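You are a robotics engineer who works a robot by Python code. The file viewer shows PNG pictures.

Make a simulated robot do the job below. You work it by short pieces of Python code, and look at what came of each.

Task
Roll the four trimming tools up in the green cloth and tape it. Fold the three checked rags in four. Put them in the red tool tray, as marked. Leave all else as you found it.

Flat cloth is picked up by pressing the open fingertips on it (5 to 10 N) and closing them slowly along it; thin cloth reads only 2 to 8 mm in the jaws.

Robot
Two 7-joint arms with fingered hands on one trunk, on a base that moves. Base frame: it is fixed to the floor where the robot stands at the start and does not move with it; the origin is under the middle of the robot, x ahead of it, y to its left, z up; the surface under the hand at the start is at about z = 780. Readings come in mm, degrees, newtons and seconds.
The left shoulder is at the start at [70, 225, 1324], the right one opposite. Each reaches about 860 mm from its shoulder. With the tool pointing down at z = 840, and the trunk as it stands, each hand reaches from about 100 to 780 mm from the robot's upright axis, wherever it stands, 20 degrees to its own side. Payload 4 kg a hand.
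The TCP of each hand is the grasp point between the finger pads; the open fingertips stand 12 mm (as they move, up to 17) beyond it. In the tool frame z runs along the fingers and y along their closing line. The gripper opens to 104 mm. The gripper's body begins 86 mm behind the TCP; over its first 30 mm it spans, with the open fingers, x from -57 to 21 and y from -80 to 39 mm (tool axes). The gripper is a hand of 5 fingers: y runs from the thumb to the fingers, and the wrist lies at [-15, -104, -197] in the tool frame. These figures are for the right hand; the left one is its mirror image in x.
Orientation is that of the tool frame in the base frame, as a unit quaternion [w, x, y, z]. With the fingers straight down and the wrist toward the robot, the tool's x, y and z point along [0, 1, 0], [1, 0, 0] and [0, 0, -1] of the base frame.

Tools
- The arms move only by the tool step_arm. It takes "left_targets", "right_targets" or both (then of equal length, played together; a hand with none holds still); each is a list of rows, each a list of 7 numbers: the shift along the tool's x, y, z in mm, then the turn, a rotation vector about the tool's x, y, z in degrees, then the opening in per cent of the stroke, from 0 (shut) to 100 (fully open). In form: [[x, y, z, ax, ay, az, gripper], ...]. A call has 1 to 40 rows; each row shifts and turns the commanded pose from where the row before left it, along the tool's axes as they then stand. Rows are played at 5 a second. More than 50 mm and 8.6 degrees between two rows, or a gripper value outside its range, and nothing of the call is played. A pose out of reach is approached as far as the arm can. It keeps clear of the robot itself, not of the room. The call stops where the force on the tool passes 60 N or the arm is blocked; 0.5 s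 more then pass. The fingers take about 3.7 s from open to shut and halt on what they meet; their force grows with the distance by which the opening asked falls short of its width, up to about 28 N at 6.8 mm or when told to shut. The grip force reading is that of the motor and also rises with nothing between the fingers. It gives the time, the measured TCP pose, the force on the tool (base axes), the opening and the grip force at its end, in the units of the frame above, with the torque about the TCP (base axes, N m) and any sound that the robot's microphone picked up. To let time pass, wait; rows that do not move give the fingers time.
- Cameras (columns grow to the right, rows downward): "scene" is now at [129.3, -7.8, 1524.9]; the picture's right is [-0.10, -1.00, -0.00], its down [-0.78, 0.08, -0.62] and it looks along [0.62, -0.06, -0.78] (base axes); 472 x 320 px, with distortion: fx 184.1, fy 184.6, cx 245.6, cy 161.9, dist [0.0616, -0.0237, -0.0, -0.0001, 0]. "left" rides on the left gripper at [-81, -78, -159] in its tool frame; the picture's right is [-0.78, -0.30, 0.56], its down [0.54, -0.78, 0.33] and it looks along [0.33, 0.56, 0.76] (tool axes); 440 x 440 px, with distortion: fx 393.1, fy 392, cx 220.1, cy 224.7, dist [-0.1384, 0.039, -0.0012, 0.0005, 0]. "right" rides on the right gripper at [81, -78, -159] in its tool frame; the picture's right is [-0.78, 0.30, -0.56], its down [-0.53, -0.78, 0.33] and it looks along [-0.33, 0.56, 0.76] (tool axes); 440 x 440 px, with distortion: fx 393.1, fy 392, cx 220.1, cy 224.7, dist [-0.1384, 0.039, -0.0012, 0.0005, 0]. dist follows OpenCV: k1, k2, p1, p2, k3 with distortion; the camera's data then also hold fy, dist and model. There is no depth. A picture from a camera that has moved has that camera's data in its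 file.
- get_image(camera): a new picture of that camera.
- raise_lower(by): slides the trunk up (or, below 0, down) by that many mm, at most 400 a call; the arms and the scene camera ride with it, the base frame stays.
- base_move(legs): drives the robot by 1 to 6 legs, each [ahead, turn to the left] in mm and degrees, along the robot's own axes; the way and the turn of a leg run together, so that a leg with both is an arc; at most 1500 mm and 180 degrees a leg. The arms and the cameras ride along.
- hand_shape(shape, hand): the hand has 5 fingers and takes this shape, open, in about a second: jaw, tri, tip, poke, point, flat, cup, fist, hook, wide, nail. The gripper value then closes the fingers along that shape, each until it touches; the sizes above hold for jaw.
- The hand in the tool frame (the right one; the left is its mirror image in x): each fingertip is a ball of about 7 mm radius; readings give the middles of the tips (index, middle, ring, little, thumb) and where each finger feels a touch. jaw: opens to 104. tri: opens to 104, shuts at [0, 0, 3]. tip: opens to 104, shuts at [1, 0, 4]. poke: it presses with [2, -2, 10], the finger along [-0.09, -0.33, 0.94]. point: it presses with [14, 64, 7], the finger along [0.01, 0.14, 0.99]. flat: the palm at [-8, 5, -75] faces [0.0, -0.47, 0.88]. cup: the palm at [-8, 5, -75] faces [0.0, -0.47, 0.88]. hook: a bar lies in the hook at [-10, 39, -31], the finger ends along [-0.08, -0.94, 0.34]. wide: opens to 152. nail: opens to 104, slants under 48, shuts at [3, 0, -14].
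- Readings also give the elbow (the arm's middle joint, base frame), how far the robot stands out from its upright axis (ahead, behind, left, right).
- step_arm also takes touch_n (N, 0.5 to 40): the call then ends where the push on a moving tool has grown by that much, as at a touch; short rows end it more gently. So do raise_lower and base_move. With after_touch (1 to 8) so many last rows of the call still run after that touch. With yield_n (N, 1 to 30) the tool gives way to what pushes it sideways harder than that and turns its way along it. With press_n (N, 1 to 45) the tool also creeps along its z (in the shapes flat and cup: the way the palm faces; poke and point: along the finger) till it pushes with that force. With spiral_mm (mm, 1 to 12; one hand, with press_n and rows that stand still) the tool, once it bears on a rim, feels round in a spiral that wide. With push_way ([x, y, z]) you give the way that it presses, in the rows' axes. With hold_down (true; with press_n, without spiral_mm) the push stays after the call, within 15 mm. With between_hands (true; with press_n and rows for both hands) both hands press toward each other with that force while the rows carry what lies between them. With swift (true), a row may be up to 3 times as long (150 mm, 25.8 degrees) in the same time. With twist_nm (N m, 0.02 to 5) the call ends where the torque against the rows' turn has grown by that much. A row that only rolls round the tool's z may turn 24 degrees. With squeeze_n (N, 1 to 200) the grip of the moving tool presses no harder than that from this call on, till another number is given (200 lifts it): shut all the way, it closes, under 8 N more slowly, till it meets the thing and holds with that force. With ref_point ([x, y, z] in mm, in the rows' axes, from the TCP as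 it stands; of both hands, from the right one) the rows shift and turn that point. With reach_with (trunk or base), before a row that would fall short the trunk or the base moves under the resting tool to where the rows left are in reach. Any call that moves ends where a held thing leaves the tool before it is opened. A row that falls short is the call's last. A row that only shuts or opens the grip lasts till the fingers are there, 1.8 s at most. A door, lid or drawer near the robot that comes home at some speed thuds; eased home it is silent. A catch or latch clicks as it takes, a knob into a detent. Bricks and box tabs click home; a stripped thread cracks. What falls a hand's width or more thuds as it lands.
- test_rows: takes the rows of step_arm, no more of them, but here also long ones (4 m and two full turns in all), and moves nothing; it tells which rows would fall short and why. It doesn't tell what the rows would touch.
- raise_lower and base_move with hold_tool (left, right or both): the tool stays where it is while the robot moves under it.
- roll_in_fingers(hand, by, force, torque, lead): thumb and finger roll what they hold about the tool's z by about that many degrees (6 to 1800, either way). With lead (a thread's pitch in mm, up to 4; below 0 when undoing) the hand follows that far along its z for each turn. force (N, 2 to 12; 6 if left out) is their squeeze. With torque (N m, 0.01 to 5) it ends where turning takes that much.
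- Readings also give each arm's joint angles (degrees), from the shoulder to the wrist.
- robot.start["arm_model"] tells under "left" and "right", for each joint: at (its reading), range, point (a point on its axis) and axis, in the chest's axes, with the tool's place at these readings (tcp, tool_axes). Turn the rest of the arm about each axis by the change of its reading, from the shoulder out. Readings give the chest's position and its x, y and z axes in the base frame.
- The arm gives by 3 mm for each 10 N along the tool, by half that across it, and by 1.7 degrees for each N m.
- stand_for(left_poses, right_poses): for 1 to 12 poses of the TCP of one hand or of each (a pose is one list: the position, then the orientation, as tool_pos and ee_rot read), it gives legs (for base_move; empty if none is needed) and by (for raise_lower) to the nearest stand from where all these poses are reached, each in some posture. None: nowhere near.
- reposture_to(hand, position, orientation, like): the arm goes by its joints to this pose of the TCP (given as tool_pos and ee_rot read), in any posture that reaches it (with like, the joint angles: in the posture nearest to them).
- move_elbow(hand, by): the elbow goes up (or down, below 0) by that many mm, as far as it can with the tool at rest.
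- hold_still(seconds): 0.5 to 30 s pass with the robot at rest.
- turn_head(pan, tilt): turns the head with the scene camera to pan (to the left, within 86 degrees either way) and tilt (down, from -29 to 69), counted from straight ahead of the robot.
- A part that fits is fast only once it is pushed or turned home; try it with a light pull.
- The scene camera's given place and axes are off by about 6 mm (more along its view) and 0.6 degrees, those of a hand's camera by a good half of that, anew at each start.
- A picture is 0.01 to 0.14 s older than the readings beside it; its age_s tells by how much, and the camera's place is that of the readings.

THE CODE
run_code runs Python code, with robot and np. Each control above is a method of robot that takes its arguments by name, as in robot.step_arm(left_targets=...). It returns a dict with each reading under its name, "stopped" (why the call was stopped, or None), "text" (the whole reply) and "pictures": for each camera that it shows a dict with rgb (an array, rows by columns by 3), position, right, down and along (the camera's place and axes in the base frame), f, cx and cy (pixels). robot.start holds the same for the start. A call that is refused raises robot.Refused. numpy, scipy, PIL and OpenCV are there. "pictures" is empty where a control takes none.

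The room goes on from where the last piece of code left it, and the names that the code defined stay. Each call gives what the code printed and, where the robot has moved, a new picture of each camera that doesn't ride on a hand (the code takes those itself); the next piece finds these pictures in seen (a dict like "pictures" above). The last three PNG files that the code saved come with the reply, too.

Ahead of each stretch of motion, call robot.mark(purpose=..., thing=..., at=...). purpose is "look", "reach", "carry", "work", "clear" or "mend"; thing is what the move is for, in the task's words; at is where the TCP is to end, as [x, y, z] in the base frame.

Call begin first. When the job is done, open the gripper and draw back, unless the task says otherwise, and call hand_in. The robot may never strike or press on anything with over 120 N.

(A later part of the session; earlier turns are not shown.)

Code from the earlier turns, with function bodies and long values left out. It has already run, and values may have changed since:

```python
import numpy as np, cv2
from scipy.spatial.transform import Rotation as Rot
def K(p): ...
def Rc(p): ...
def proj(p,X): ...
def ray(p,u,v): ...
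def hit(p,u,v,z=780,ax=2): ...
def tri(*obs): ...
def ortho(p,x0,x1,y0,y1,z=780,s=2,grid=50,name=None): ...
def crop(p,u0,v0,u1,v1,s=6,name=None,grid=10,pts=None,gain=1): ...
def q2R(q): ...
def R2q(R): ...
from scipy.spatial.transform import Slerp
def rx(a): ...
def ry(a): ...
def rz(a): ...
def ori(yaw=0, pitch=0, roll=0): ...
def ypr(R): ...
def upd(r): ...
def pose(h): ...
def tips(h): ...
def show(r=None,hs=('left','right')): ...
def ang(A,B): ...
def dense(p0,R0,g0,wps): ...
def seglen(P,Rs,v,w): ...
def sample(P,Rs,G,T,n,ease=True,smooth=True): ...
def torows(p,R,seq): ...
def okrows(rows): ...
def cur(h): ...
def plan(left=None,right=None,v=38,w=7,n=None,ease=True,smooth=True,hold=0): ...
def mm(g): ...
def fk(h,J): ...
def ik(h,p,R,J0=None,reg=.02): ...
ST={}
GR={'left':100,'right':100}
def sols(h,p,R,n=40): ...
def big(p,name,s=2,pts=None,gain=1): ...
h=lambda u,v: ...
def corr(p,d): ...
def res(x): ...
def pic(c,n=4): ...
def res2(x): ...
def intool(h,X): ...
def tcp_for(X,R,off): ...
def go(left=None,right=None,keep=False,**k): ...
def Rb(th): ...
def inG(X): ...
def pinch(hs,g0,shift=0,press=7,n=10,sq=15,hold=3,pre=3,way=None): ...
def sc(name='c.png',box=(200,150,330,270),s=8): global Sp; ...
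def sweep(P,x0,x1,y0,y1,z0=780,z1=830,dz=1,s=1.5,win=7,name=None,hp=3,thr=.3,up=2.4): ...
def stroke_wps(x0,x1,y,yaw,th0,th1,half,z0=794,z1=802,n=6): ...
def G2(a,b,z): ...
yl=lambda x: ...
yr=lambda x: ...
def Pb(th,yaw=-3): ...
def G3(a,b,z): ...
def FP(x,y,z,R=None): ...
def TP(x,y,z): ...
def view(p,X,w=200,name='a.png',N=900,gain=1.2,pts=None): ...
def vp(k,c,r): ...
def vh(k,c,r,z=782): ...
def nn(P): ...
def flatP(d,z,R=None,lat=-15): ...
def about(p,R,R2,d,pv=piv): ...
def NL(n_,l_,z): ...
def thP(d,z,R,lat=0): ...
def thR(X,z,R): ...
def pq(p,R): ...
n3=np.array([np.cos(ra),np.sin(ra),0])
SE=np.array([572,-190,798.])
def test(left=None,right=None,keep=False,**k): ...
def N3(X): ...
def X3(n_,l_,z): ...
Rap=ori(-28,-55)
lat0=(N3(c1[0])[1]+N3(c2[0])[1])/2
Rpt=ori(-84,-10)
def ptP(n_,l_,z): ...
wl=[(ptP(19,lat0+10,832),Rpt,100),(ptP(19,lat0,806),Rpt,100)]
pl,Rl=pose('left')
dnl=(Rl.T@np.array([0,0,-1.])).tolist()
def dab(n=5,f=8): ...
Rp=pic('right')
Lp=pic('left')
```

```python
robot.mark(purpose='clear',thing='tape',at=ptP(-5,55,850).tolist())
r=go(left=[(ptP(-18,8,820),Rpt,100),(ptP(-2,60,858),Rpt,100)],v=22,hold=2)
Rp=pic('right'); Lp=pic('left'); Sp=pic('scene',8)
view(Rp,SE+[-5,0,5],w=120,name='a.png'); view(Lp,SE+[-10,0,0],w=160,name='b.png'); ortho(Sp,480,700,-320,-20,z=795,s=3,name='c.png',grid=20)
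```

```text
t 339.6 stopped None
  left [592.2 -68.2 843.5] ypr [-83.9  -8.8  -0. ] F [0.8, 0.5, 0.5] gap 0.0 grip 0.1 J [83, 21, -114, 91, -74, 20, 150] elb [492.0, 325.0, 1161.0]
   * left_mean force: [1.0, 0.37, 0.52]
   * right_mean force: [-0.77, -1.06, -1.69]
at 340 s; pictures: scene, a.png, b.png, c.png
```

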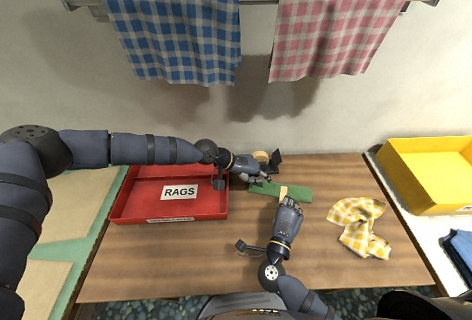

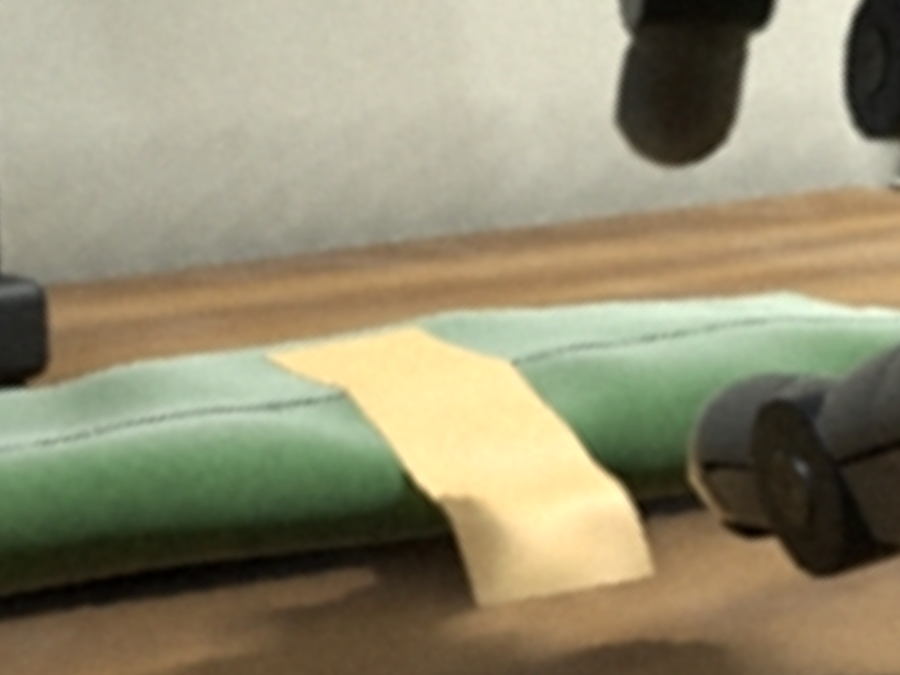

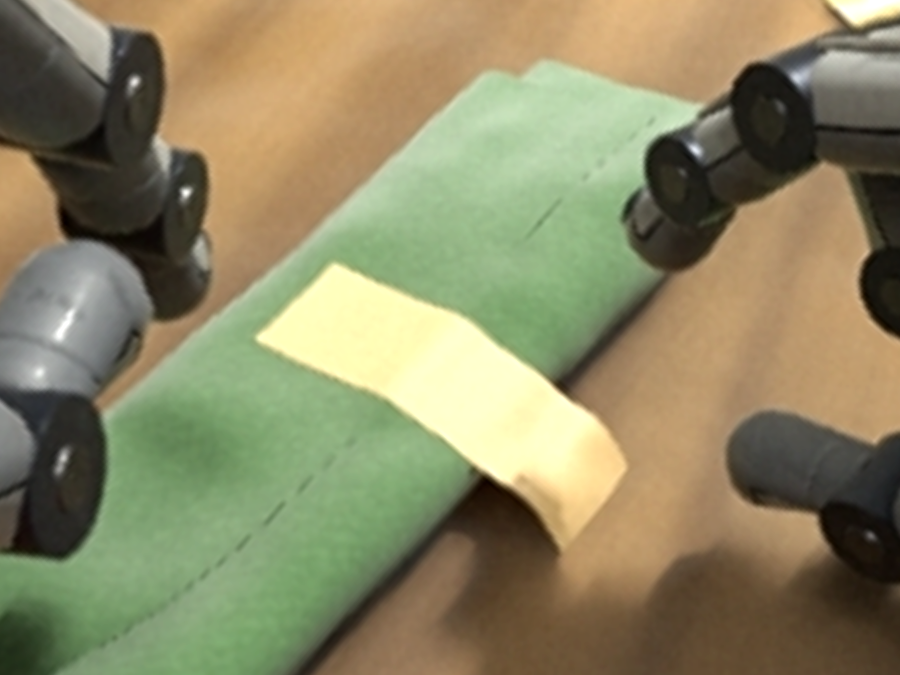

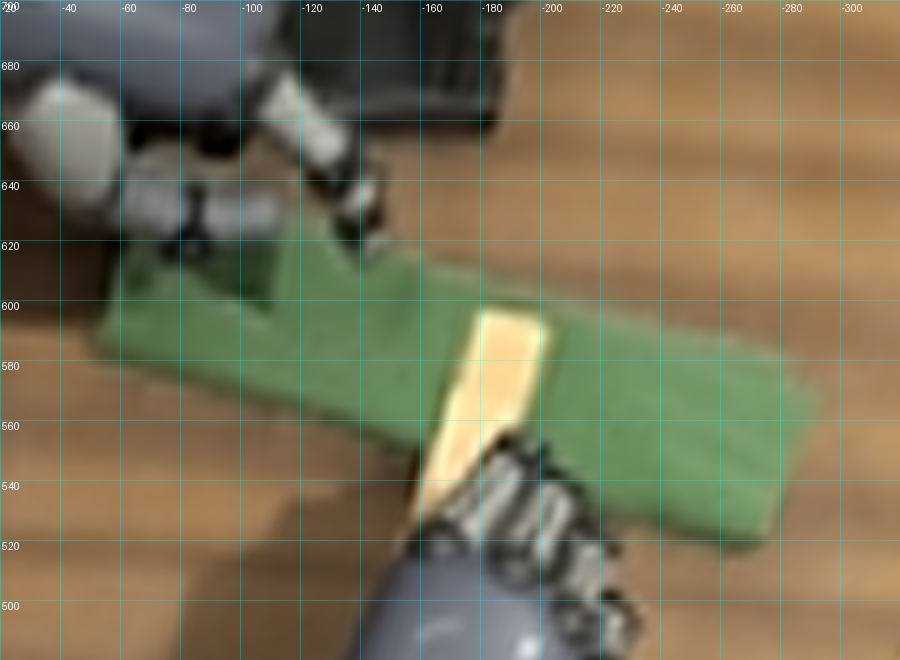

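```python
e1=tri(vp('a',476,606),vp('b',562,556)); e2=tri(vp('a',654,575),vp('b',627,465)); print(N3(e1[0]),N3(e2[0]))
print('near',N3(vh('b',470,490,788)),N3(vh('b',570,370,788)),'seam',N3(vh('b',385,400,799)), 'thumb',N3(tips('right')[4]))
robot.mark(purpose='work',thing='tape',at=ptP(11,7,802).tolist())
r=go(left=[(ptP(-13,15,828),Rpt,100),(ptP(-13,7,805),Rpt,100)],v=25,quiet=True)
pl,Rl=pose('left')
r=go(left=[(pl+[0,0,-2],Rl,100),(pl+n3*1+[0,0,-3],Rl,100),(pl+n3*25+[0,0,-3],Rl,100)],n=10,press_n=7,push_way=dnl,hold_down=True); print(N3(tips('left')[0]))
Rp=pic('right'); Lp=pic('left')
view(Rp,SE+[-5,0,5],w=120,name='a.png'); view(Lp,SE+[-5,0,0],w=140,name='b.png')
```

```text
[-43.8  20.2 780.6] [-44.3  -4.9 780.2]
near [-26.3  20.8 788. ] [-28.  -14.9 788. ] seam [ -8.6  18.5 799. ] thumb [-71.1   3.2 803.2]
t 343.5 stopped None
  left [ 591.  -125.7  787.6] ypr [-83.9 -11.   -0.2] F [-1.4, -0.9, 8.1] gap 0.0 grip 0.0 J [73, 11, -111, 78, -74, 18, 145] elb [491.0, 272.0, 1104.0]
[ 13.3   3.3 800.9]
at 345 s; pictures: scene, a.png, b.png
```

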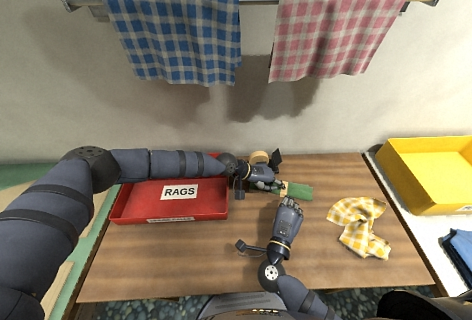

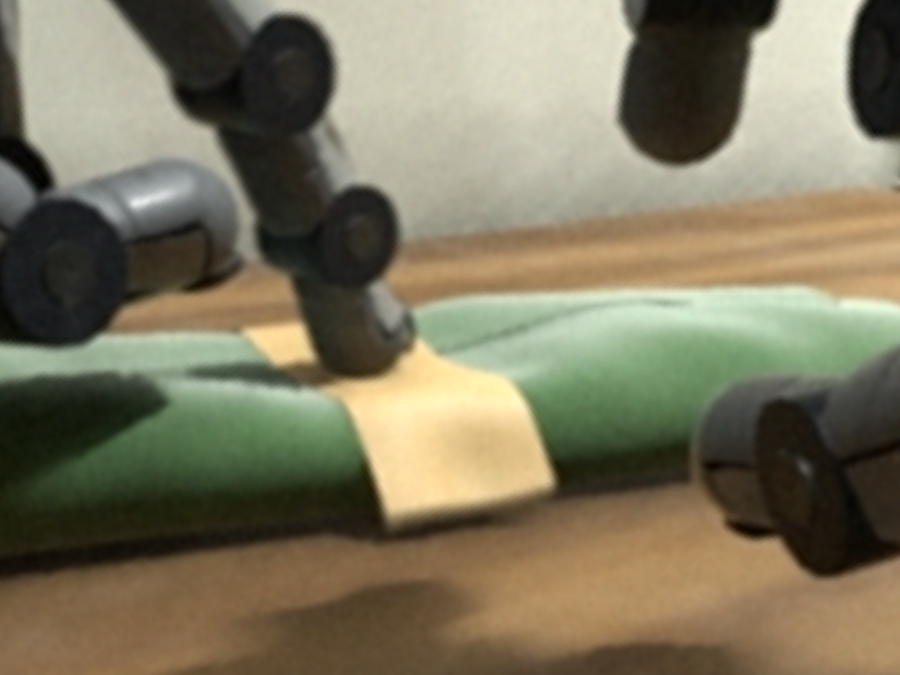

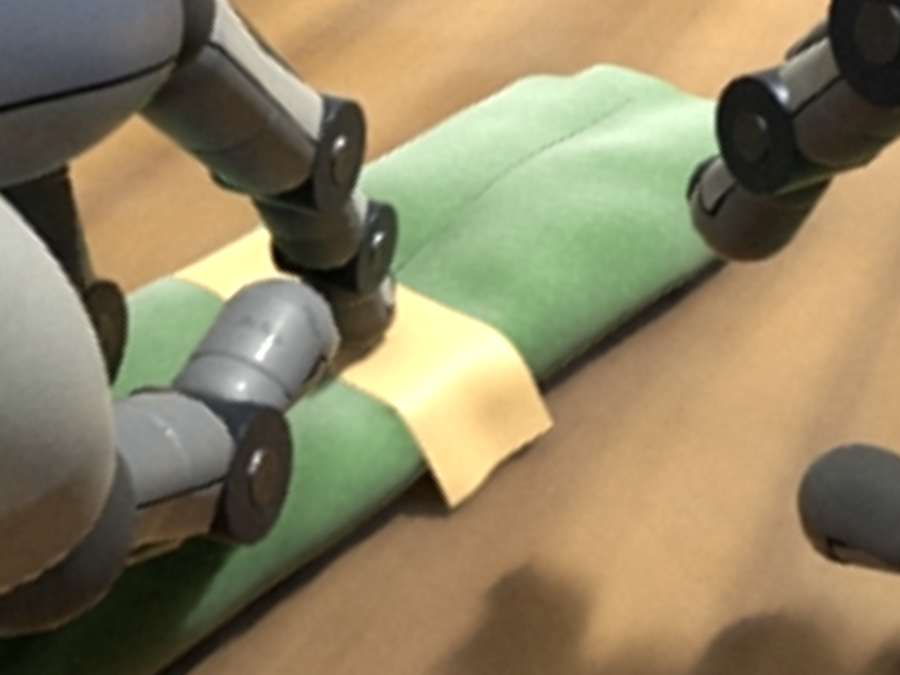

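```python
e1=tri(vp('a',386,530),vp('b',451,508)); e2=tri(vp('a',556,488),vp('b',552,425)); s1=tri(vp('a',343,403),vp('b',395,407)); print(N3(e1[0]),N3(e2[0]),N3(s1[0]))
print('near',N3(vh('b',420,470,787)),N3(vh('b',545,385,787)))
tt=np.array(ST['right_fingertips'][4]); Rap2=ori(-22,-48)
def thX(n_,l_,z): return X3(n_,l_,z)-Rap2@tt
wr=[(thX(-42,5,796),Rap2,26),(thX(-28,5,794),Rap2,26)]
test(right=wr+[(thX(-18,5,793),Rap2,26)])
P_=thX(-20,5,793); print('thenar low',(P_+Rap2@np.array([10,-50,-70]))[2]-18,'wrist',P_+Rap2@np.array([-15,-104,-197]),'cam',P_+Rap2@np.array([81,-78,-159]),'index',N3(P_+Rap2@np.array(ST['right_fingertips'][0])),'left idx',N3(tips('left')[0]),'left thumb',N3(tips('left')[4]))
```

```text
[-17.6  16.3 782.2] [-21.4  -6.5 784.9] [ -7.2  16.3 796.6]
near [-11.9  16.5 787. ] [-16.4 -11.5 787. ]
3 rows: every row is in reach
right fingertips at the last pose, as now bent (base frame): [[582.0, -192.0, 822.0], [528.0, -179.0, 839.0], [515.0, -192.0, 842.0], [506.0, -200.0, 846.0], [556.0, -182.0, 793.0]]
thenar low 802.2284212647163 wrist [ 358.5 -118.8  865.1] cam [436.8 -46.9 859. ] index [  7.4   0.4 823. ] left idx [ 13.3   3.3 800.9] left thumb [ -3.7  37.9 819.8]
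at 345 s; pictures: scene
```

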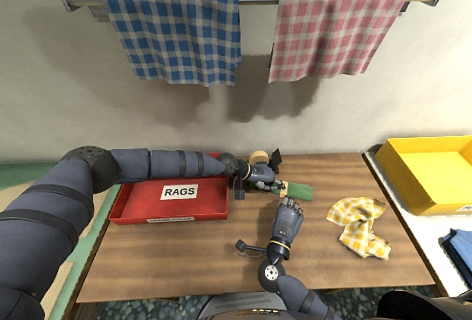

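```python
tt=np.array([-1.2,-7.6,3.8])
robot.mark(purpose='work',thing='tape',at=thX(-20,5,791).tolist())
r=go(right=[(thX(-50,4,797),Rap2,8),(thX(-32,5,792.5),Rap2,0)],n=6,hold=1,quiet=True,squeeze_n=4)
r=go(right=[(thX(-18.5,5,790.5),Rap2,0)],n=5,keep=True,ease=False,hold=2,touch_n=6); show(r,('left',))
print([N3(t) for t in tips('right')[[0,4]]])
Lp=pic('left'); view(Lp,SE+[0,0,0],w=140,name='b.png')
```

```text
t 348.5 stopped None
  right [ 557.2 -180.3  798.8] ypr [-21.8 -47.9  -0. ] F [-3.7, -1.5, 0.0] gap 0.0 grip 3.8 J [-16, 16, -36, 108, 97, 60, -89] elb [109.0, -304.0, 893.0]
   * left_mean force: [1.28, -0.62, 6.76]
   * right_mean force: [-3.87, -1.38, -0.22]
t 348.5 stopped None
  left [ 591.6 -125.   788.5] ypr [-83.8 -11.   -0.3] F [1.5, 0.0, 7.8] gap 96.0 grip 0.1 J [73, 12, -111, 78, -74, 18, 145] elb [491.0, 272.0, 1105.0]
   * left_mean force: [1.28, -0.62, 6.76]
   * right_mean force: [-3.87, -1.38, -0.22]
[array([ -8.9,   7.3, 799.4]), array([-17.9,   5.3, 792.7])]
at 349 s; pictures: scene, b.png
```

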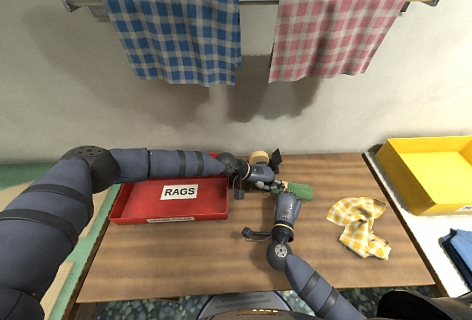

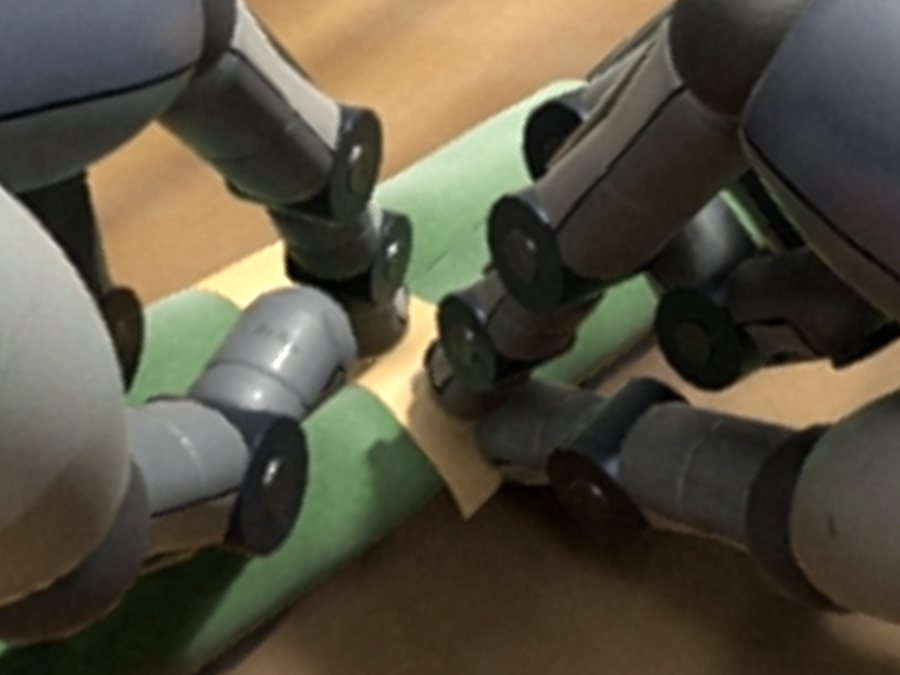

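```python
Sp=pic('scene',8); crop(Sp,90,0,430,110,s=3,name='a.png',grid=20)
def seq_for(h,y,yl):
    s=1 if h=='right' else -1
    return [(np.array([685,y,1188.]),ori(0,-135,25*s)),(np.array([600,y,1170.]),ori(0,-110,25*s)),(np.array([480,(y+yl)/2,1140.]),ori(0,-75,25*s)),(np.array([360,yl,1090.]),ori(0,-45,25*s)),(np.array([500,yl,930.]),ori(0,-30,25*s)),(np.array([365,yl,800.]),ori(0,-45,25*s))]
def chain(h,seq,J0,o):
    J=J0; out=[]
    for i in range(len(seq)):
        if i:
            for t in(.25,.5,.75):
                P_=seq[i-1][0]*(1-t)+seq[i][0]*t; R_=Slerp([0,1],Rot.from_matrix([seq[i-1][1],seq[i][1]]))(t).as_matrix(); J,e=ik(h,P_-o,R_,J)
        J,e=ik(h,seq[i][0]-o,seq[i][1],J); out.append((J.round().astype(int).tolist(),round(float(e),1)))
    return out
o=np.array([-90,0,0.])
for h_,y,yl,J0s in[('right',-10,-250,[[20,20,-30,80,0,90,0],[20,20,-30,80,120,-90,-120],[20,20,-30,80,-120,-90,120]]),('left',195,-30,[[20,20,-30,80,0,90,0],[20,20,-30,80,-120,-90,120]])]:
    for J0 in J0s: print(h_,chain(h_,seq_for(h_,y,yl),J0,o))
```

```text
right [([48, -1, -28, 48, 3, 76, -2], 0.0), ([20, 5, -26, 99, 8, 30, -4], 0.0), ([-9, 17, -6, 143, 18, -17, 9], 4.4), ([-38, 26, 47, 143, -74, 43, 154], 48.9), ([-9, 9, 21, 127, -129, 59, 170], 0.0), ([-34, -10, 31, 113, -78, 53, 98], 0.0)]
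right [([45, -14, 4, 48, 147, -80, -167], 0.0), ([14, -14, -8, 99, 138, -37, -146], 0.0), ([-7, 28, -12, 143, 160, 17, -128], 4.4), ([-65, 46, 51, 143, 149, -17, -65], 48.9), ([-15, 29, 11, 127, 48, -42, 9], 0.0), ([-44, 46, -11, 113, 44, 28, 2], 0.0)]
right [([57, 9, -60, 48, -143, -81, 164], 0.0), ([35, 23, -52, 99, -124, -44, 141], 0.0), ([11, 57, -38, 143, -61, -41, 105], 4.4), ([-47, 137, -40, 143, -90, -105, 171], 56.2), ([69, 83, -108, 127, -38, -30, 135], 0.0), ([39, 70, -122, 113, -89, -73, 159], 0.0)]
left [([45, 18, -23, 52, 9, 81, 12], 0.0), ([16, 29, -15, 102, 19, 38, 10], 0.0), ([-7, 6, -15, 143, 11, -21, 2], 1.7), ([-46, -22, -59, 143, -55, -27, 15], 37.5), ([-11, -16, -23, 124, -9, -49, 11], 0.0), ([-39, -6, -24, 110, -12, 9, 10], 0.0)]
left [([67, 32, -85, 52, -118, -96, 171], 0.1), ([62, 58, -88, 102, -103, -73, 154], 0.0), ([59, 56, -91, 143, -58, -69, 109], 1.7), ([29, 5, -86, 143, -57, -102, 63], 37.5), ([31, 27, -67, 124, -19, -67, 84], 0.0), ([9, 29, -86, 110, -77, -64, 114], 0.0)]
at 349 s; pictures: a.png
```

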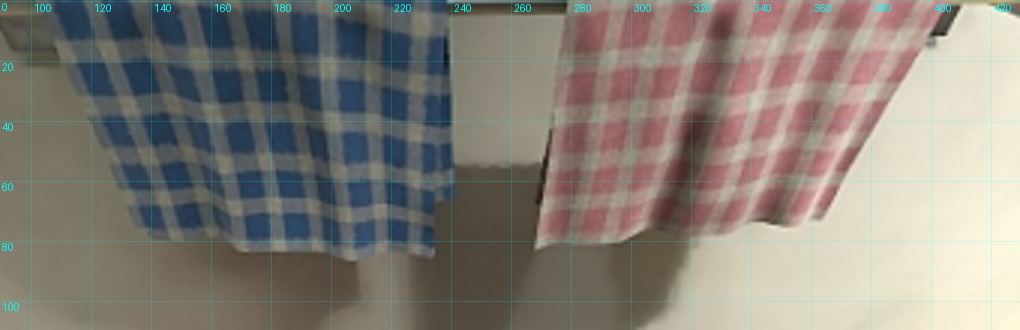

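```python
def seq_for(h,y,yl,xr=682,rl=28):
    s=1 if h=='right' else -1
    return [(np.array([xr,y,1190.]),ori(0,-135,rl*s)),(np.array([600,y,1160.]),ori(0,-105,rl*s)),(np.array([510,(y+yl)/2,1110.]),ori(0,-60,25*s)),(np.array([470,yl,1050.]),ori(0,-25,25*s)),(np.array([335,yl,920.]),ori(0,15,25*s)),(np.array([452,yl,800.]),ori(0,42,25*s))]
for bx,tz in[(30,1280),(20,1260),(0,1260)]:
    o=np.array([bx-109.6,0,tz-1206.]); print(bx,tz)
    for h_,y,yl in[('right',-325,-255),('left',-128,-35),('right',-6,-255),('left',188,-35)]:
        print('  ',h_,chain(h_,seq_for(h_,y,yl),[30,10,-28,60,0,80,0],o))
```

```text
30 1280
   right [([58, 20, -22, 9, 7, 113, 27], 0.7), ([9, 43, -11, 86, 21, 58, 26], 0.0), ([-29, 48, 14, 128, 35, 3, 27], 0.0), ([-26, 55, 14, 138, 42, -37, 41], 0.0), ([-39, 62, 10, 136, 56, -54, 46], 0.0), ([16, 39, -25, 85, 61, -83, 30], 0.0)]
   left [([59, -20, -29, 7, -2, 95, -12], 9.2), ([18, -10, -33, 80, 1, 39, -10], 0.0), ([-16, -22, -31, 122, -7, -18, -9], 0.0), ([-13, -22, -29, 134, -15, -64, 9], 0.0), ([-24, -22, -27, 133, -15, -89, 19], 0.0), ([12, -21, -4, 82, 0, -96, 24], 0.0)]
   right [([46, -2, -29, 38, 0, 87, -1], 0.0), ([14, 7, -28, 94, 6, 37, 0], 0.0), ([-13, 16, -7, 137, 17, -21, 11], 0.0), ([-21, 41, 17, 138, 49, -48, 25], 0.0), ([-33, 46, 14, 136, 55, -69, 34], 0.0), ([14, 34, -17, 85, 56, -88, 27], 0.0)]
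   left [([44, 15, -24, 42, 5, 92, 13], 0.0), ([10, 29, -17, 96, 16, 46, 13], 0.0), ([-12, 6, -15, 136, 9, -24, 7], 0.0), ([-13, -22, -29, 134, -15, -64, 9], 0.0), ([-24, -22, -27, 133, -15, -89, 19], 0.0), ([12, -21, -4, 82, 0, -96, 24], 0.0)]
20 1260
   right [([60, 20, -22, 9, 7, 111, 28], 0.7), ([11, 43, -11, 86, 21, 55, 27], 0.0), ([-26, 49, 15, 129, 35, -1, 29], 0.0), ([-23, 59, 14, 138, 43, -39, 45], 0.0), ([-37, 65, 12, 137, 59, -56, 48], 0.0), ([19, 40, -26, 86, 63, -85, 32], 0.0)]
   left [([61, -20, -29, 7, -1, 93, -11], 9.2), ([20, -11, -33, 81, 1, 36, -10], 0.0), ([-12, -22, -32, 123, -13, -22, -3], 0.0), ([-7, -22, -29, 134, -16, -69, 11], 0.0), ([-20, -22, -28, 134, -15, -94, 21], 0.0), ([14, -21, -4, 83, 0, -98, 26], 0.0)]
   right [([48, -2, -28, 38, 0, 86, -1], 0.0), ([16, 7, -27, 95, 6, 34, 1], 0.0), ([-9, 16, -7, 138, 17, -26, 13], 0.0), ([-15, 40, 17, 138, 50, -54, 26], 0.0), ([-29, 45, 15, 137, 57, -74, 35], 0.0), ([16, 33, -17, 86, 56, -91, 28], 0.0)]
   left [([46, 15, -24, 42, 6, 90, 14], 0.0), ([12, 29, -17, 97, 16, 43, 14], 0.0), ([-8, 6, -15, 137, 8, -29, 9], 0.0), ([-7, -21, -29, 134, -16, -70, 13], 0.0), ([-20, -22, -28, 134, -15, -94, 21], 0.0), ([14, -21, -4, 83, 0, -98, 26], 0.0)]
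0 1260
   right [([61, 20, -22, 7, 7, 109, 27], 11.4), ([16, 42, -13, 82, 20, 56, 28], 0.0), ([-20, 50, 11, 126, 33, -2, 31], 0.0), ([-16, 60, 8, 135, 43, -40, 45], 0.0), ([-29, 67, 5, 134, 60, -56, 49], 0.0), ([23, 38, -28, 81, 63, -85, 31], 0.0)]
   left [([62, -20, -28, 7, -1, 90, -10], 19.4), ([23, -11, -32, 77, 1, 38, -8], 0.0), ([-8, -22, -30, 120, -12, -23, -2], 0.0), ([-3, -22, -26, 131, -14, -70, 12], 0.0), ([-15, -22, -26, 131, -14, -96, 21], 0.0), ([18, -21, -3, 78, 1, -97, 26], 0.0)]
   right [([56, -6, -28, 21, 0, 93, 0], 0.1), ([19, 6, -27, 90, 6, 36, 2], 0.0), ([-5, 16, -8, 134, 17, -26, 14], 0.0), ([-10, 41, 13, 135, 49, -55, 26], 0.0), ([-23, 46, 11, 134, 57, -75, 36], 0.0), ([20, 32, -18, 81, 55, -91, 27], 0.0)]
   left [([52, 12, -24, 29, 5, 96, 15], 0.0), ([16, 28, -18, 93, 15, 43, 16], 0.0), ([-4, 6, -15, 134, 8, -29, 11], 0.0), ([-2, -19, -28, 131, -14, -71, 16], 0.0), ([-15, -22, -26, 131, -14, -96, 21], 0.0), ([18, -21, -3, 78, 1, -97, 26], 0.0)]
at 349 s; pictures: none, as the robot has not moved
```

```python
p,R=pose('right'); pl,Rl=pose('left')
wl0=[(pl+[0,3,28],Rl,100),((575,-60,880),ori(-68,-22),100)]
wr0=[(p-n3*20+[0,0,6],R,0),((520,-235,860),ori(-12,-55),30)]
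robot.mark(purpose='clear',thing='tape',at=[520,-235,860])
r=go(left=wl0,right=wr0,v=30,squeeze_n=8)
for h_ in('left','right'): r=upd(robot.hand_shape(shape='tri',hand=h_)); GR[h_]=100
Rp=pic('right'); Lp=pic('left'); view(Lp,SE+[10,-10,0],w=220,name='a.png'); view(Rp,SE+[10,0,0],w=220,name='b.png')
RrR=ori(0,-135,20); RrL=ori(0,-135,-25)
wl=[((550,-50,970),ori(-40,-60,-8),80),((590,-80,1075),ori(-10,-110,-20),60),((640,-102,1135),RrL,45)]
wr=[((530,-290,960),ori(-5,-80,8),80),((585,-330,1070),ori(0,-115,16),60),((640,-350,1140),RrR,45)]
test(left=wl,right=wr)
```

```text
t 350.4 stopped None
  left [574.7 -60.1 877.6] ypr [-68.1 -20.9   0.4] F [2.2, 1.0, 1.0] gap 96.0 grip 0.1 J [105, 12, -146, 108, -48, -26, 152] elb [498.0, 285.0, 1274.0]
  right [ 520.8 -235.5  859.5] ypr [-11.9 -54.8   0.2] F [-1.9, -1.2, -0.9] gap 31.2 grip 0.1 J [-26, 36, -32, 123, 95, 56, -79] elb [76.0, -410.0, 952.0]
20 rows: every row is in reach
left fingertips at the last pose, as now bent (base frame): [[598.0, -111.0, 1176.0], [604.0, -96.0, 1181.0], [617.0, -56.0, 1102.0], [617.0, -43.0, 1100.0], [684.0, -103.0, 1093.0]]
right fingertips at the last pose, as now bent (base frame): [[601.0, -341.0, 1181.0], [604.0, -357.0, 1186.0], [614.0, -392.0, 1105.0], [613.0, -406.0, 1103.0], [683.0, -350.0, 1100.0]]
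at 352 s; pictures: scene, a.png, b.png
```

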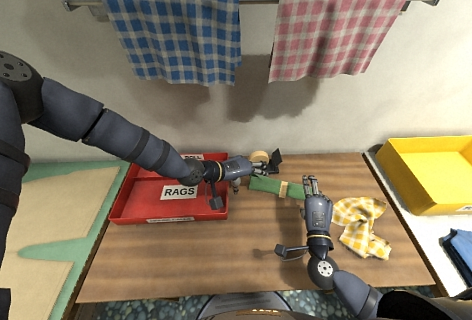

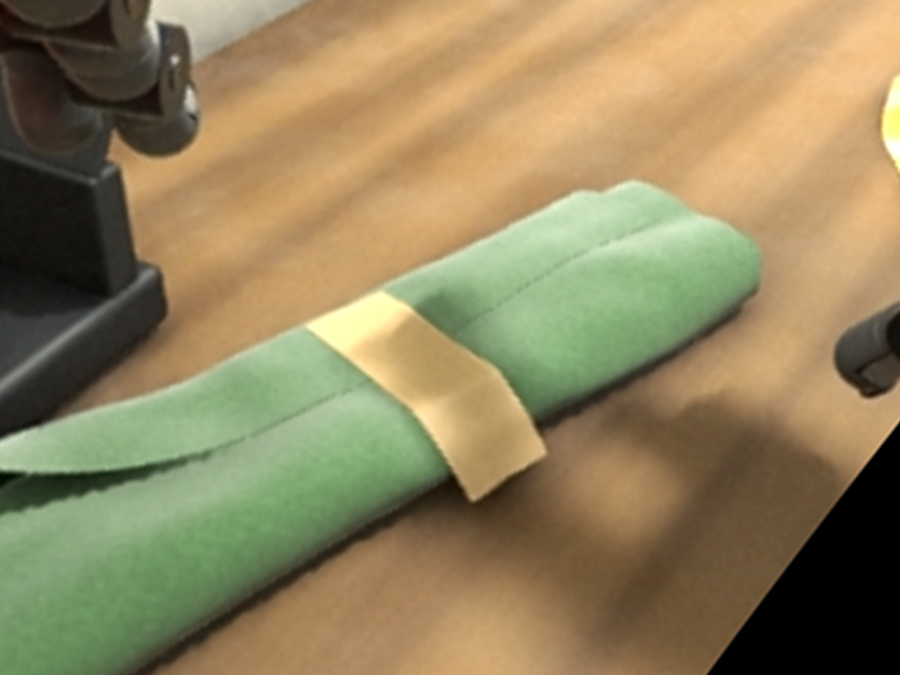

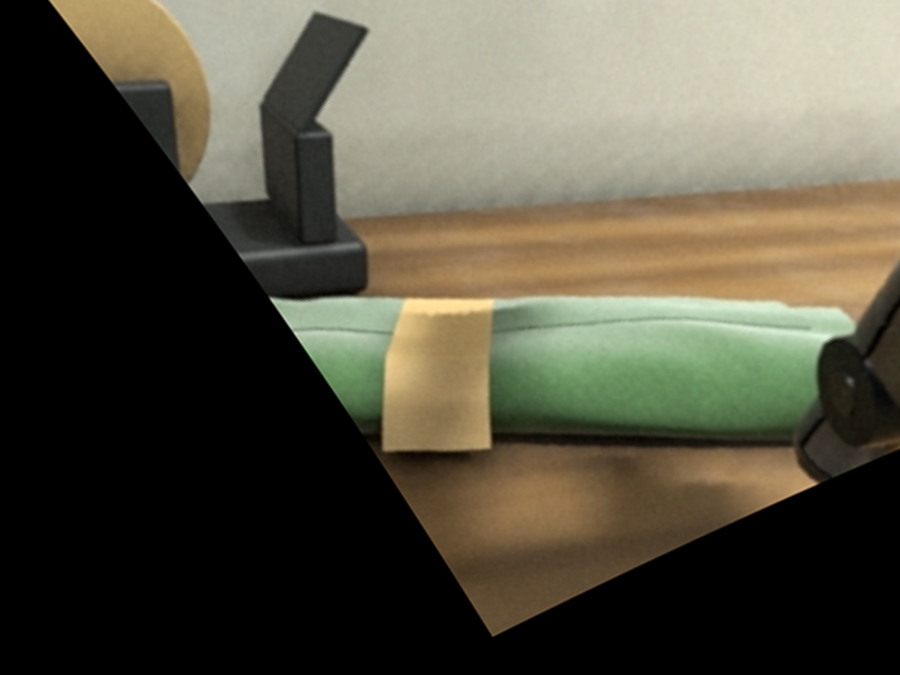

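```python
robot.mark(purpose='reach',thing='pink checked rag',at=[678,-325,1192])
r=go(left=wl,right=wr,hold=1)
Rp=pic('right'); Lp=pic('left'); Sp=pic('scene',8)
big(Lp,'a.png'); big(Rp,'b.png'); big(Sp,'c.png')
```

```text
t 357.1 stopped None
  left [ 640.4 -102.3 1134.5] ypr [179.4 -45.  155.2] F [-0.4, 2.3, 1.7] gap 47.3 grip 0.0 J [69, 8, -109, 71, -106, -96, 125] elb [485.0, 249.0, 1081.0]
  right [ 639.7 -349.8 1140.8] ypr [-179.9  -45.1 -160.3] F [-1.6, -1.7, -3.6] gap 46.2 grip 0.1 J [22, 47, -28, 76, 37, 90, 4] elb [282.0, -459.0, 997.0]
at 357 s; pictures: scene, a.png, b.png, c.png
```

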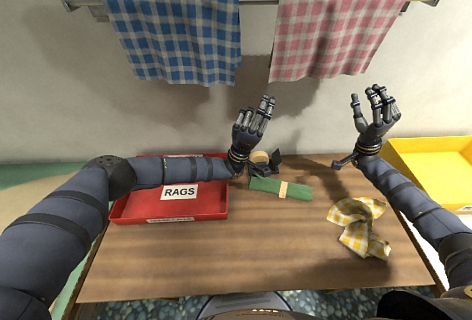

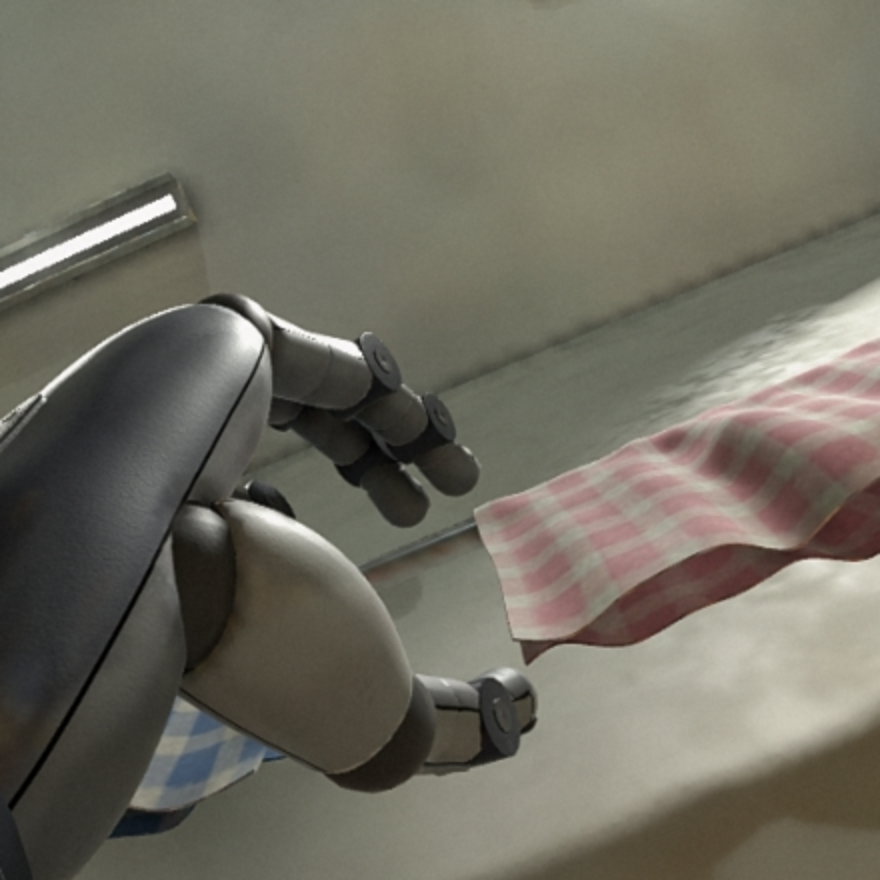

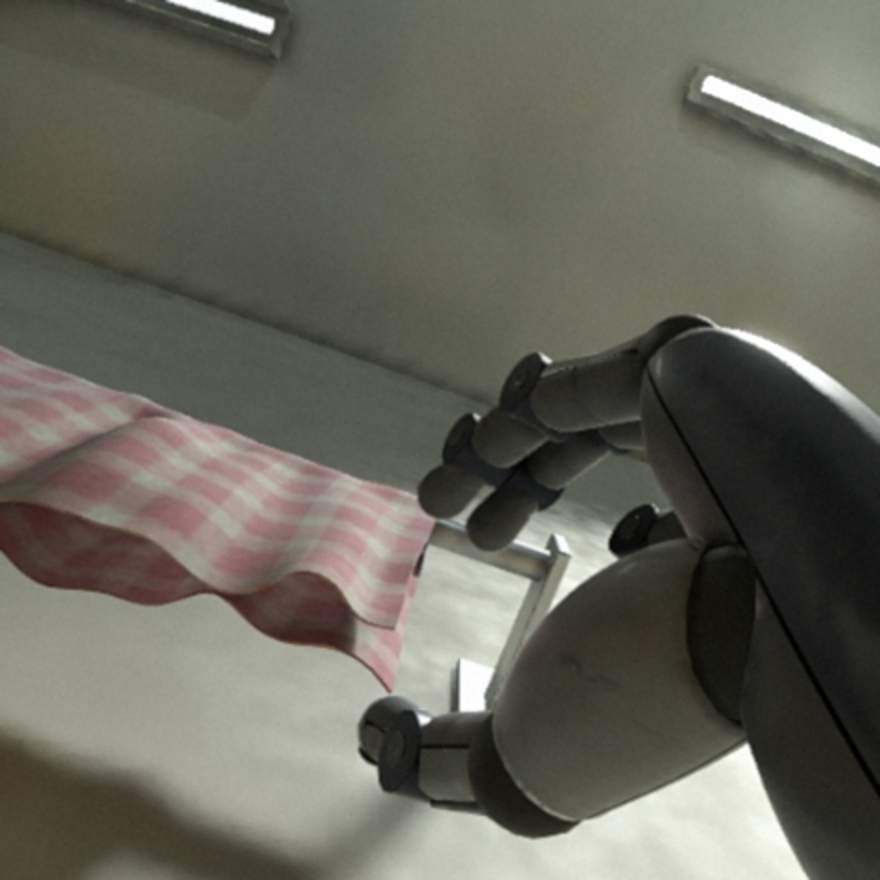

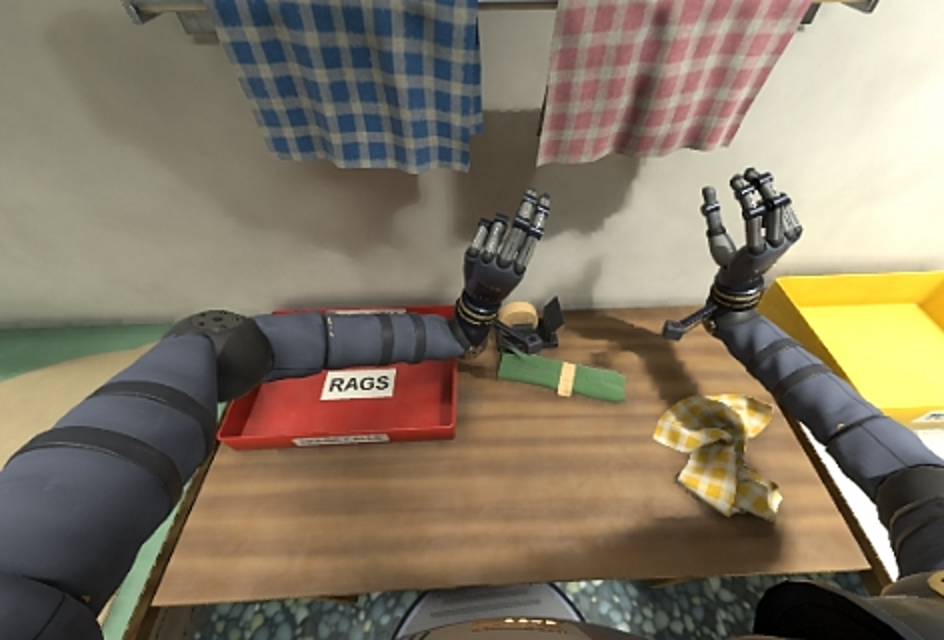

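```python
crop(Sp,255,45,385,95,s=7,name='a.png',grid=10,gain=1.2); crop(Lp,230,240,440,350,s=4,name='b.png',grid=20,gain=1.4); crop(Rp,0,230,230,360,s=4,name='c.png',grid=20,gain=1.4)
print('LF',tri((Lp,*h(513,640)),(Sp,*h(537,167))))
print('RF',tri((Rp,*h(397,630)),(Sp,*h(730,146))))
print('LB',tri((Lp,*h(527,664)),(Sp,*h(537,136))))
print('rail L',tri((Lp,*h(474,512)),(Sp,*h(557,2))))
```

```text
LF (array([ 675.8, -110.2, 1164.6]), [1.6, 1.6])
RF (array([ 668.8, -345.2, 1179.4]), [1.0, 1.0])
LB (array([ 698.9, -112.1, 1191. ]), [2.1, 2.1])
rail L (array([ 679.6, -115. , 1316.8]), [3.0, 3.0])
at 357 s; pictures: a.png, b.png, c.png
```

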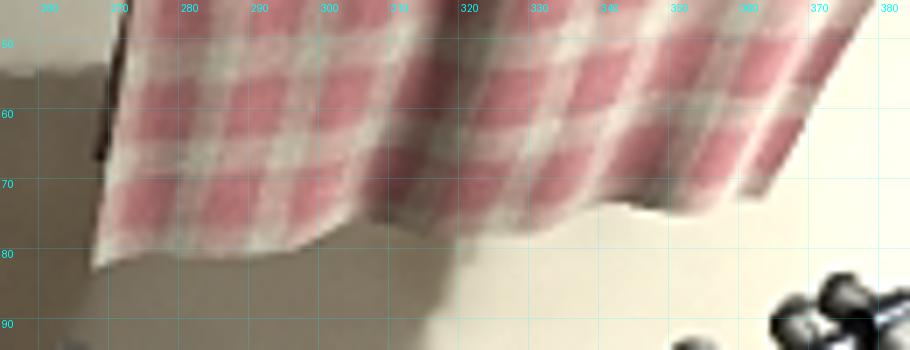

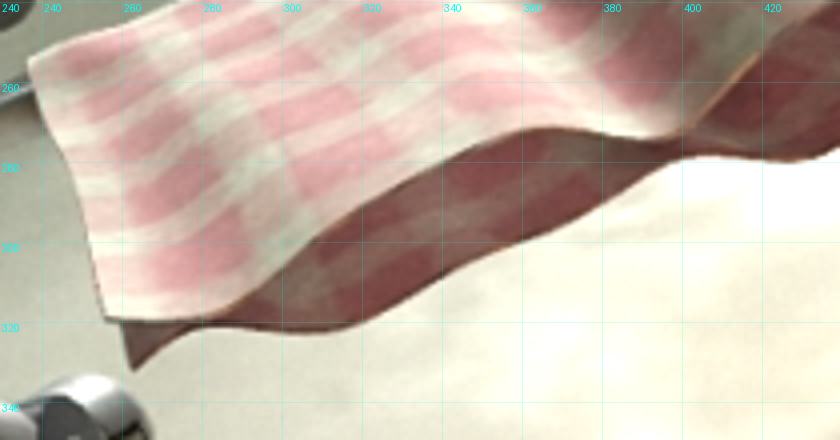

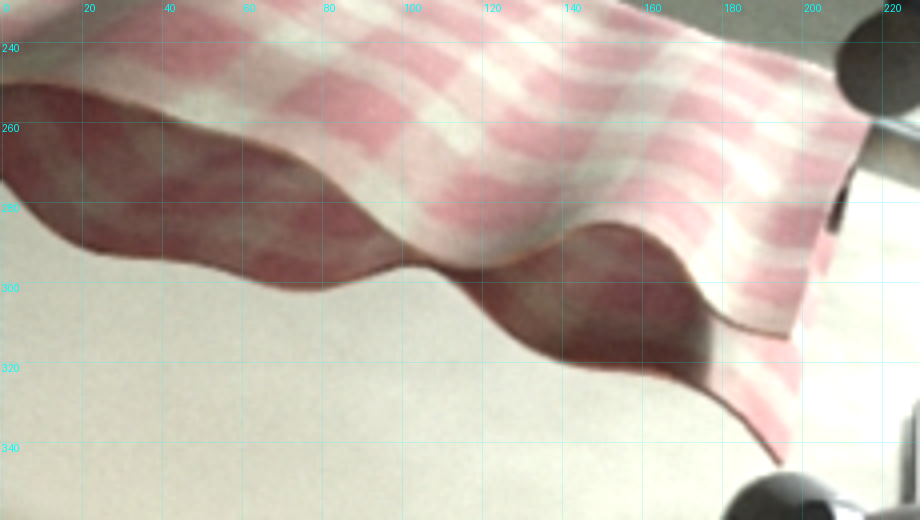

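```python
print([hit(Lp,u,v,1166).round().tolist() for u,v in[(256,319),(270,320),(283,319),(300,306),(320,290),(345,276)]])
print([hit(Lp,u,v,1191).round().tolist() for u,v in[(262,332),(280,321),(305,323),(330,314)]])
print([hit(Rp,u,v,1178.5).round().tolist() for u,v in[(197,314),(187,313),(177,306),(168,293),(150,285),(120,296)]])
print([hit(Rp,u,v,1200).round().tolist() for u,v in[(194,346),(180,329),(160,322),(135,318)]])
for h_ in('left','right'): print(h_,np.array(ST[h_+'_fingertips']))
```

```text
[[676.0, -112.0, 1166.0], [680.0, -120.0, 1166.0], [682.0, -127.0, 1166.0], [678.0, -139.0, 1166.0], [672.0, -154.0, 1166.0], [670.0, -171.0, 1166.0]]
[[699.0, -113.0, 1191.0], [695.0, -127.0, 1191.0], [703.0, -143.0, 1191.0], [704.0, -161.0, 1191.0]]
[[668.0, -345.0, 1178.0], [670.0, -340.0, 1178.0], [668.0, -332.0, 1178.0], [662.0, -325.0, 1178.0], [662.0, -313.0, 1178.0], [676.0, -299.0, 1178.0]]
[[700.0, -354.0, 1200.0], [692.0, -341.0, 1200.0], [693.0, -327.0, 1200.0], [697.0, -311.0, 1200.0]]
left [[ -9.2  31.1   4.6]
 [  8.4  30.6   4.7]
 [ 25.   -7.4 -54.5]
 [ 35.8  -7.2 -62.6]
 [  0.1 -32.    2.5]]
right [[  9.6  30.5   3.3]
 [ -9.3  30.    4.8]
 [-25.4  -7.3 -54.6]
 [-36.8  -7.8 -61.5]
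 [ -0.5 -31.    2.9]]
at 357 s; pictures: none, as the robot has not moved
```

```python
KL=np.array([680,-129,1186.])-3.5*RrL[:,2]; KR=np.array([666,-327,1199.])-3.5*RrR[:,2]
wl=[(KL-25*RrL[:,2]-3*RrL[:,1],RrL,45),(KL,RrL,45)]; wr=[(KR-25*RrR[:,2]-5*RrR[:,1],RrR,45),(KR,RrR,45)]
test(left=wl,right=wr)
r=go(left=wl,right=wr,v=18,hold=0,quiet=True)
rows=[[0,0,0,0,0,0,g] for g in(39,33,27,21,15,9,3,0,0,0)]
r=upd(robot.step_arm(left_targets=rows,right_targets=rows,squeeze_n=8)); GR['left']=GR['right']=0; show(r)
print(ST['left_fingertips'],ST['right_fingertips'])
Rp=pic('right'); Lp=pic('left'); Sp=pic('scene',8)
crop(Lp,150,180,370,380,s=4,name='a.png',grid=0,gain=1.4); crop(Rp,70,180,290,380,s=4,name='b.png',grid=0,gain=1.4); crop(Sp,245,35,405,115,s=6,name='c.png',grid=0,gain=1.2)
```

```text
2 rows: every row is in reach
left fingertips at the last pose, as now bent (base frame): [[656.0, -137.0, 1205.0], [661.0, -121.0, 1211.0], [654.0, -81.0, 1151.0], [654.0, -68.0, 1149.0], [701.0, -128.0, 1164.0]]
right fingertips at the last pose, as now bent (base frame): [[643.0, -318.0, 1218.0], [648.0, -335.0, 1223.0], [638.0, -371.0, 1161.0], [637.0, -384.0, 1159.0], [687.0, -327.0, 1177.0]]
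t 363.7 stopped None
  left [ 677.8 -127.5 1183.7] ypr [-180.   -45.1  155.2] F [1.6, 3.2, 1.4] gap 3.2 grip 8.8 J [73, 3, -105, 65, -103, -91, 130] elb [494.0, 224.0, 1104.0]
  right [ 663.8 -328.7 1195.6] ypr [ 179.7  -45.1 -159.7] F [-1.3, -1.2, -4.5] gap 7.2 grip 8.4 J [28, 47, -29, 81, 38, 81, 2] elb [303.0, -460.0, 1009.0]
   * left_mean force: [1.63, 3.06, 1.37]
   * right_mean force: [-1.31, -1.26, -4.5]
[[-7.6, 8.4, 4.3], [8.8, 7.2, 3.2], [24.6, -5.2, -66.3], [37.1, -5.0, -71.1], [-1.1, -4.7, 1.4]] [[8.2, 7.9, 2.6], [-9.1, 7.2, 2.9], [-23.9, -6.1, -65.1], [-37.3, -6.1, -69.5], [-0.1, -5.7, 1.1]]
at 364 s; pictures: scene, a.png, b.png, c.png
```

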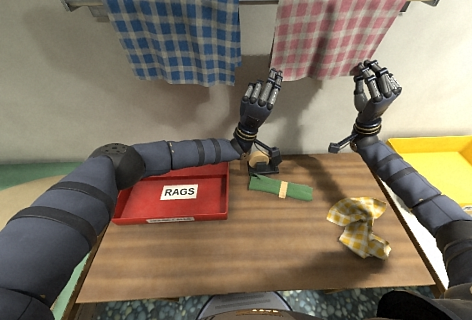

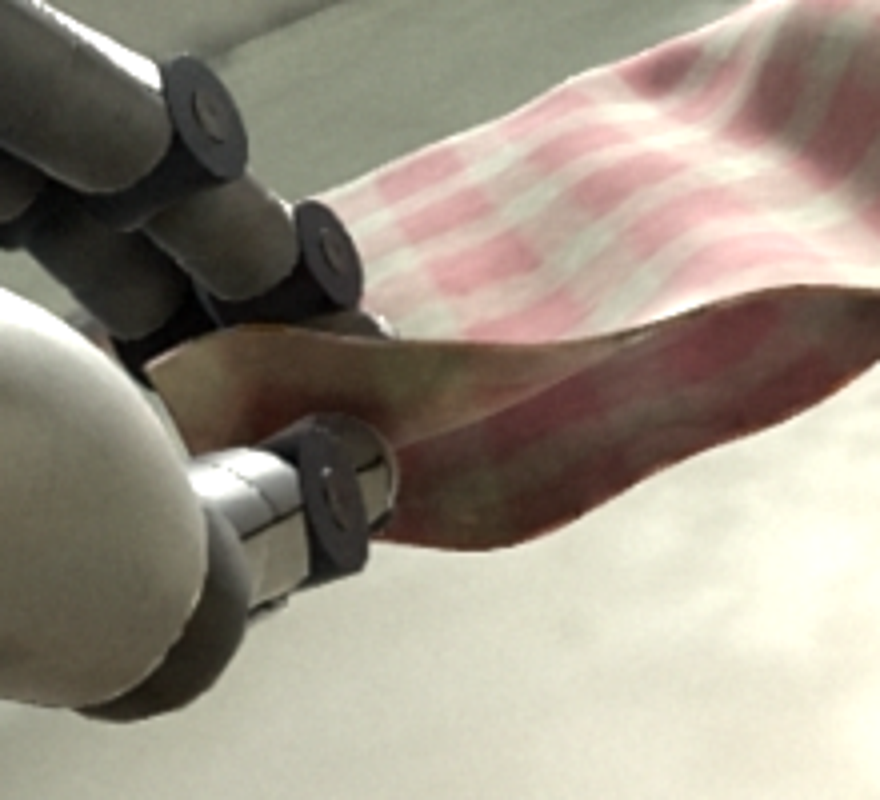

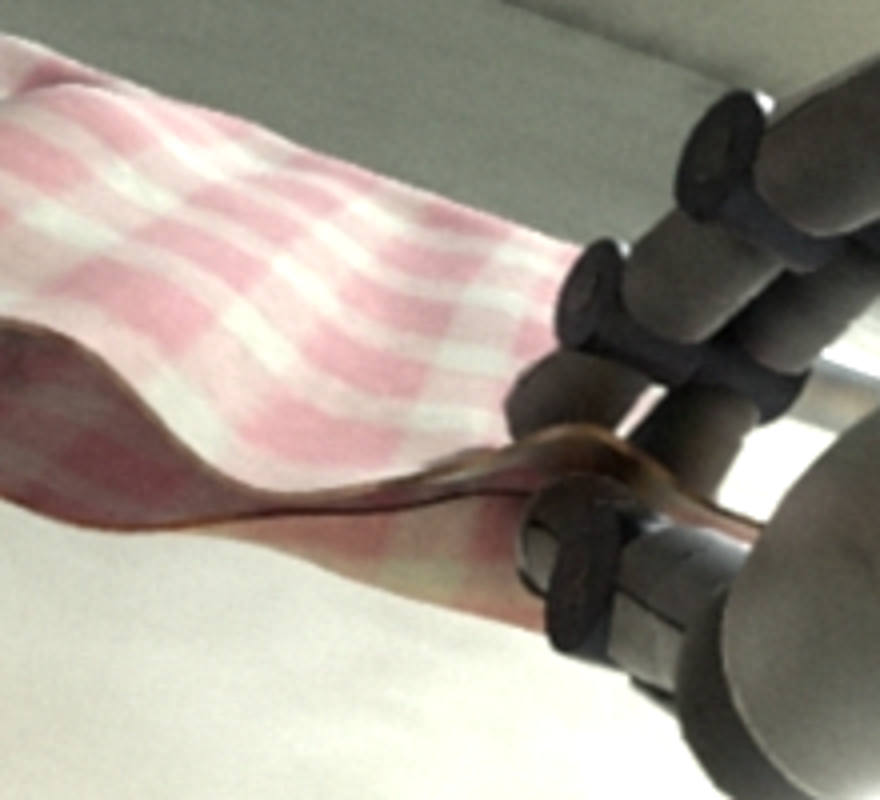

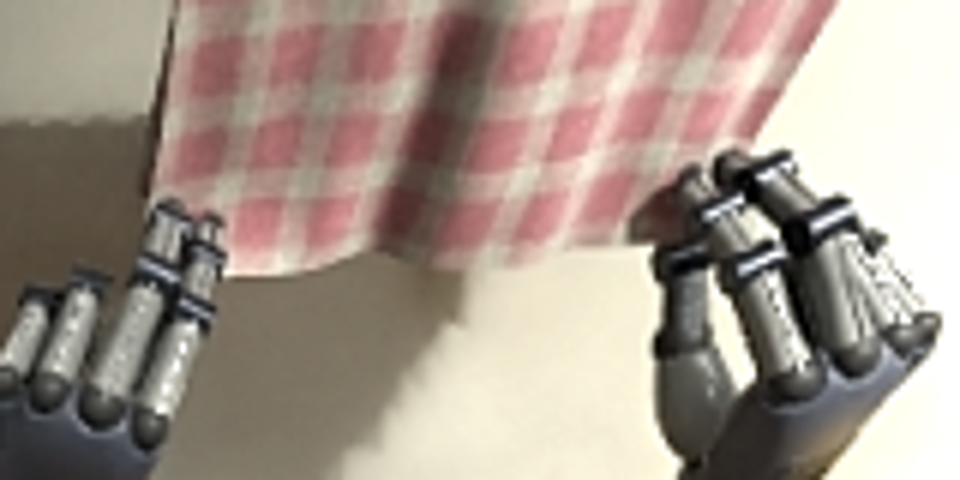

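```python
wl=[((635,-124,1186),ori(0,-105,-25),0),((570,-121,1200),ori(0,-58,-25),0)]
wr=[((625,-328,1192),ori(0,-105,22),0),((565,-329,1200),ori(0,-58,25),0)]
test(left=wl,right=wr)
robot.mark(purpose='carry',thing='pink checked rag',at=[395,-329,1200])
r=go(left=wl,right=wr)
Sp=pic('scene'); big(Sp,'a.png')
```

```text
14 rows: every row is in reach
left fingertips at the last pose, as now bent (base frame): [[574.0, -130.0, 1206.0], [579.0, -114.0, 1202.0], [525.0, -71.0, 1222.0], [525.0, -58.0, 1221.0], [567.0, -122.0, 1195.0]]
right fingertips at the last pose, as now bent (base frame): [[568.0, -320.0, 1207.0], [574.0, -335.0, 1204.0], [520.0, -378.0, 1221.0], [521.0, -391.0, 1220.0], [562.0, -328.0, 1195.0]]
t 367.2 stopped None
  left [ 569.4 -121.1 1199.6] ypr [ -0.9 -58.1 -24. ] F [-1.1, 2.8, 0.6] gap 2.5 grip 8.0 J [68, 6, -76, 129, -21, -95, 79] elb [488.0, 238.0, 1088.0]
  right [ 564.4 -328.7 1200.1] ypr [  0.3 -58.2  24.5] F [-4.6, -1.2, -2.4] gap 7.2 grip 7.7 J [9, 136, -43, 137, 106, 57, 16] elb [159.0, -464.0, 1435.0]
at 368 s; pictures: scene, a.png
```

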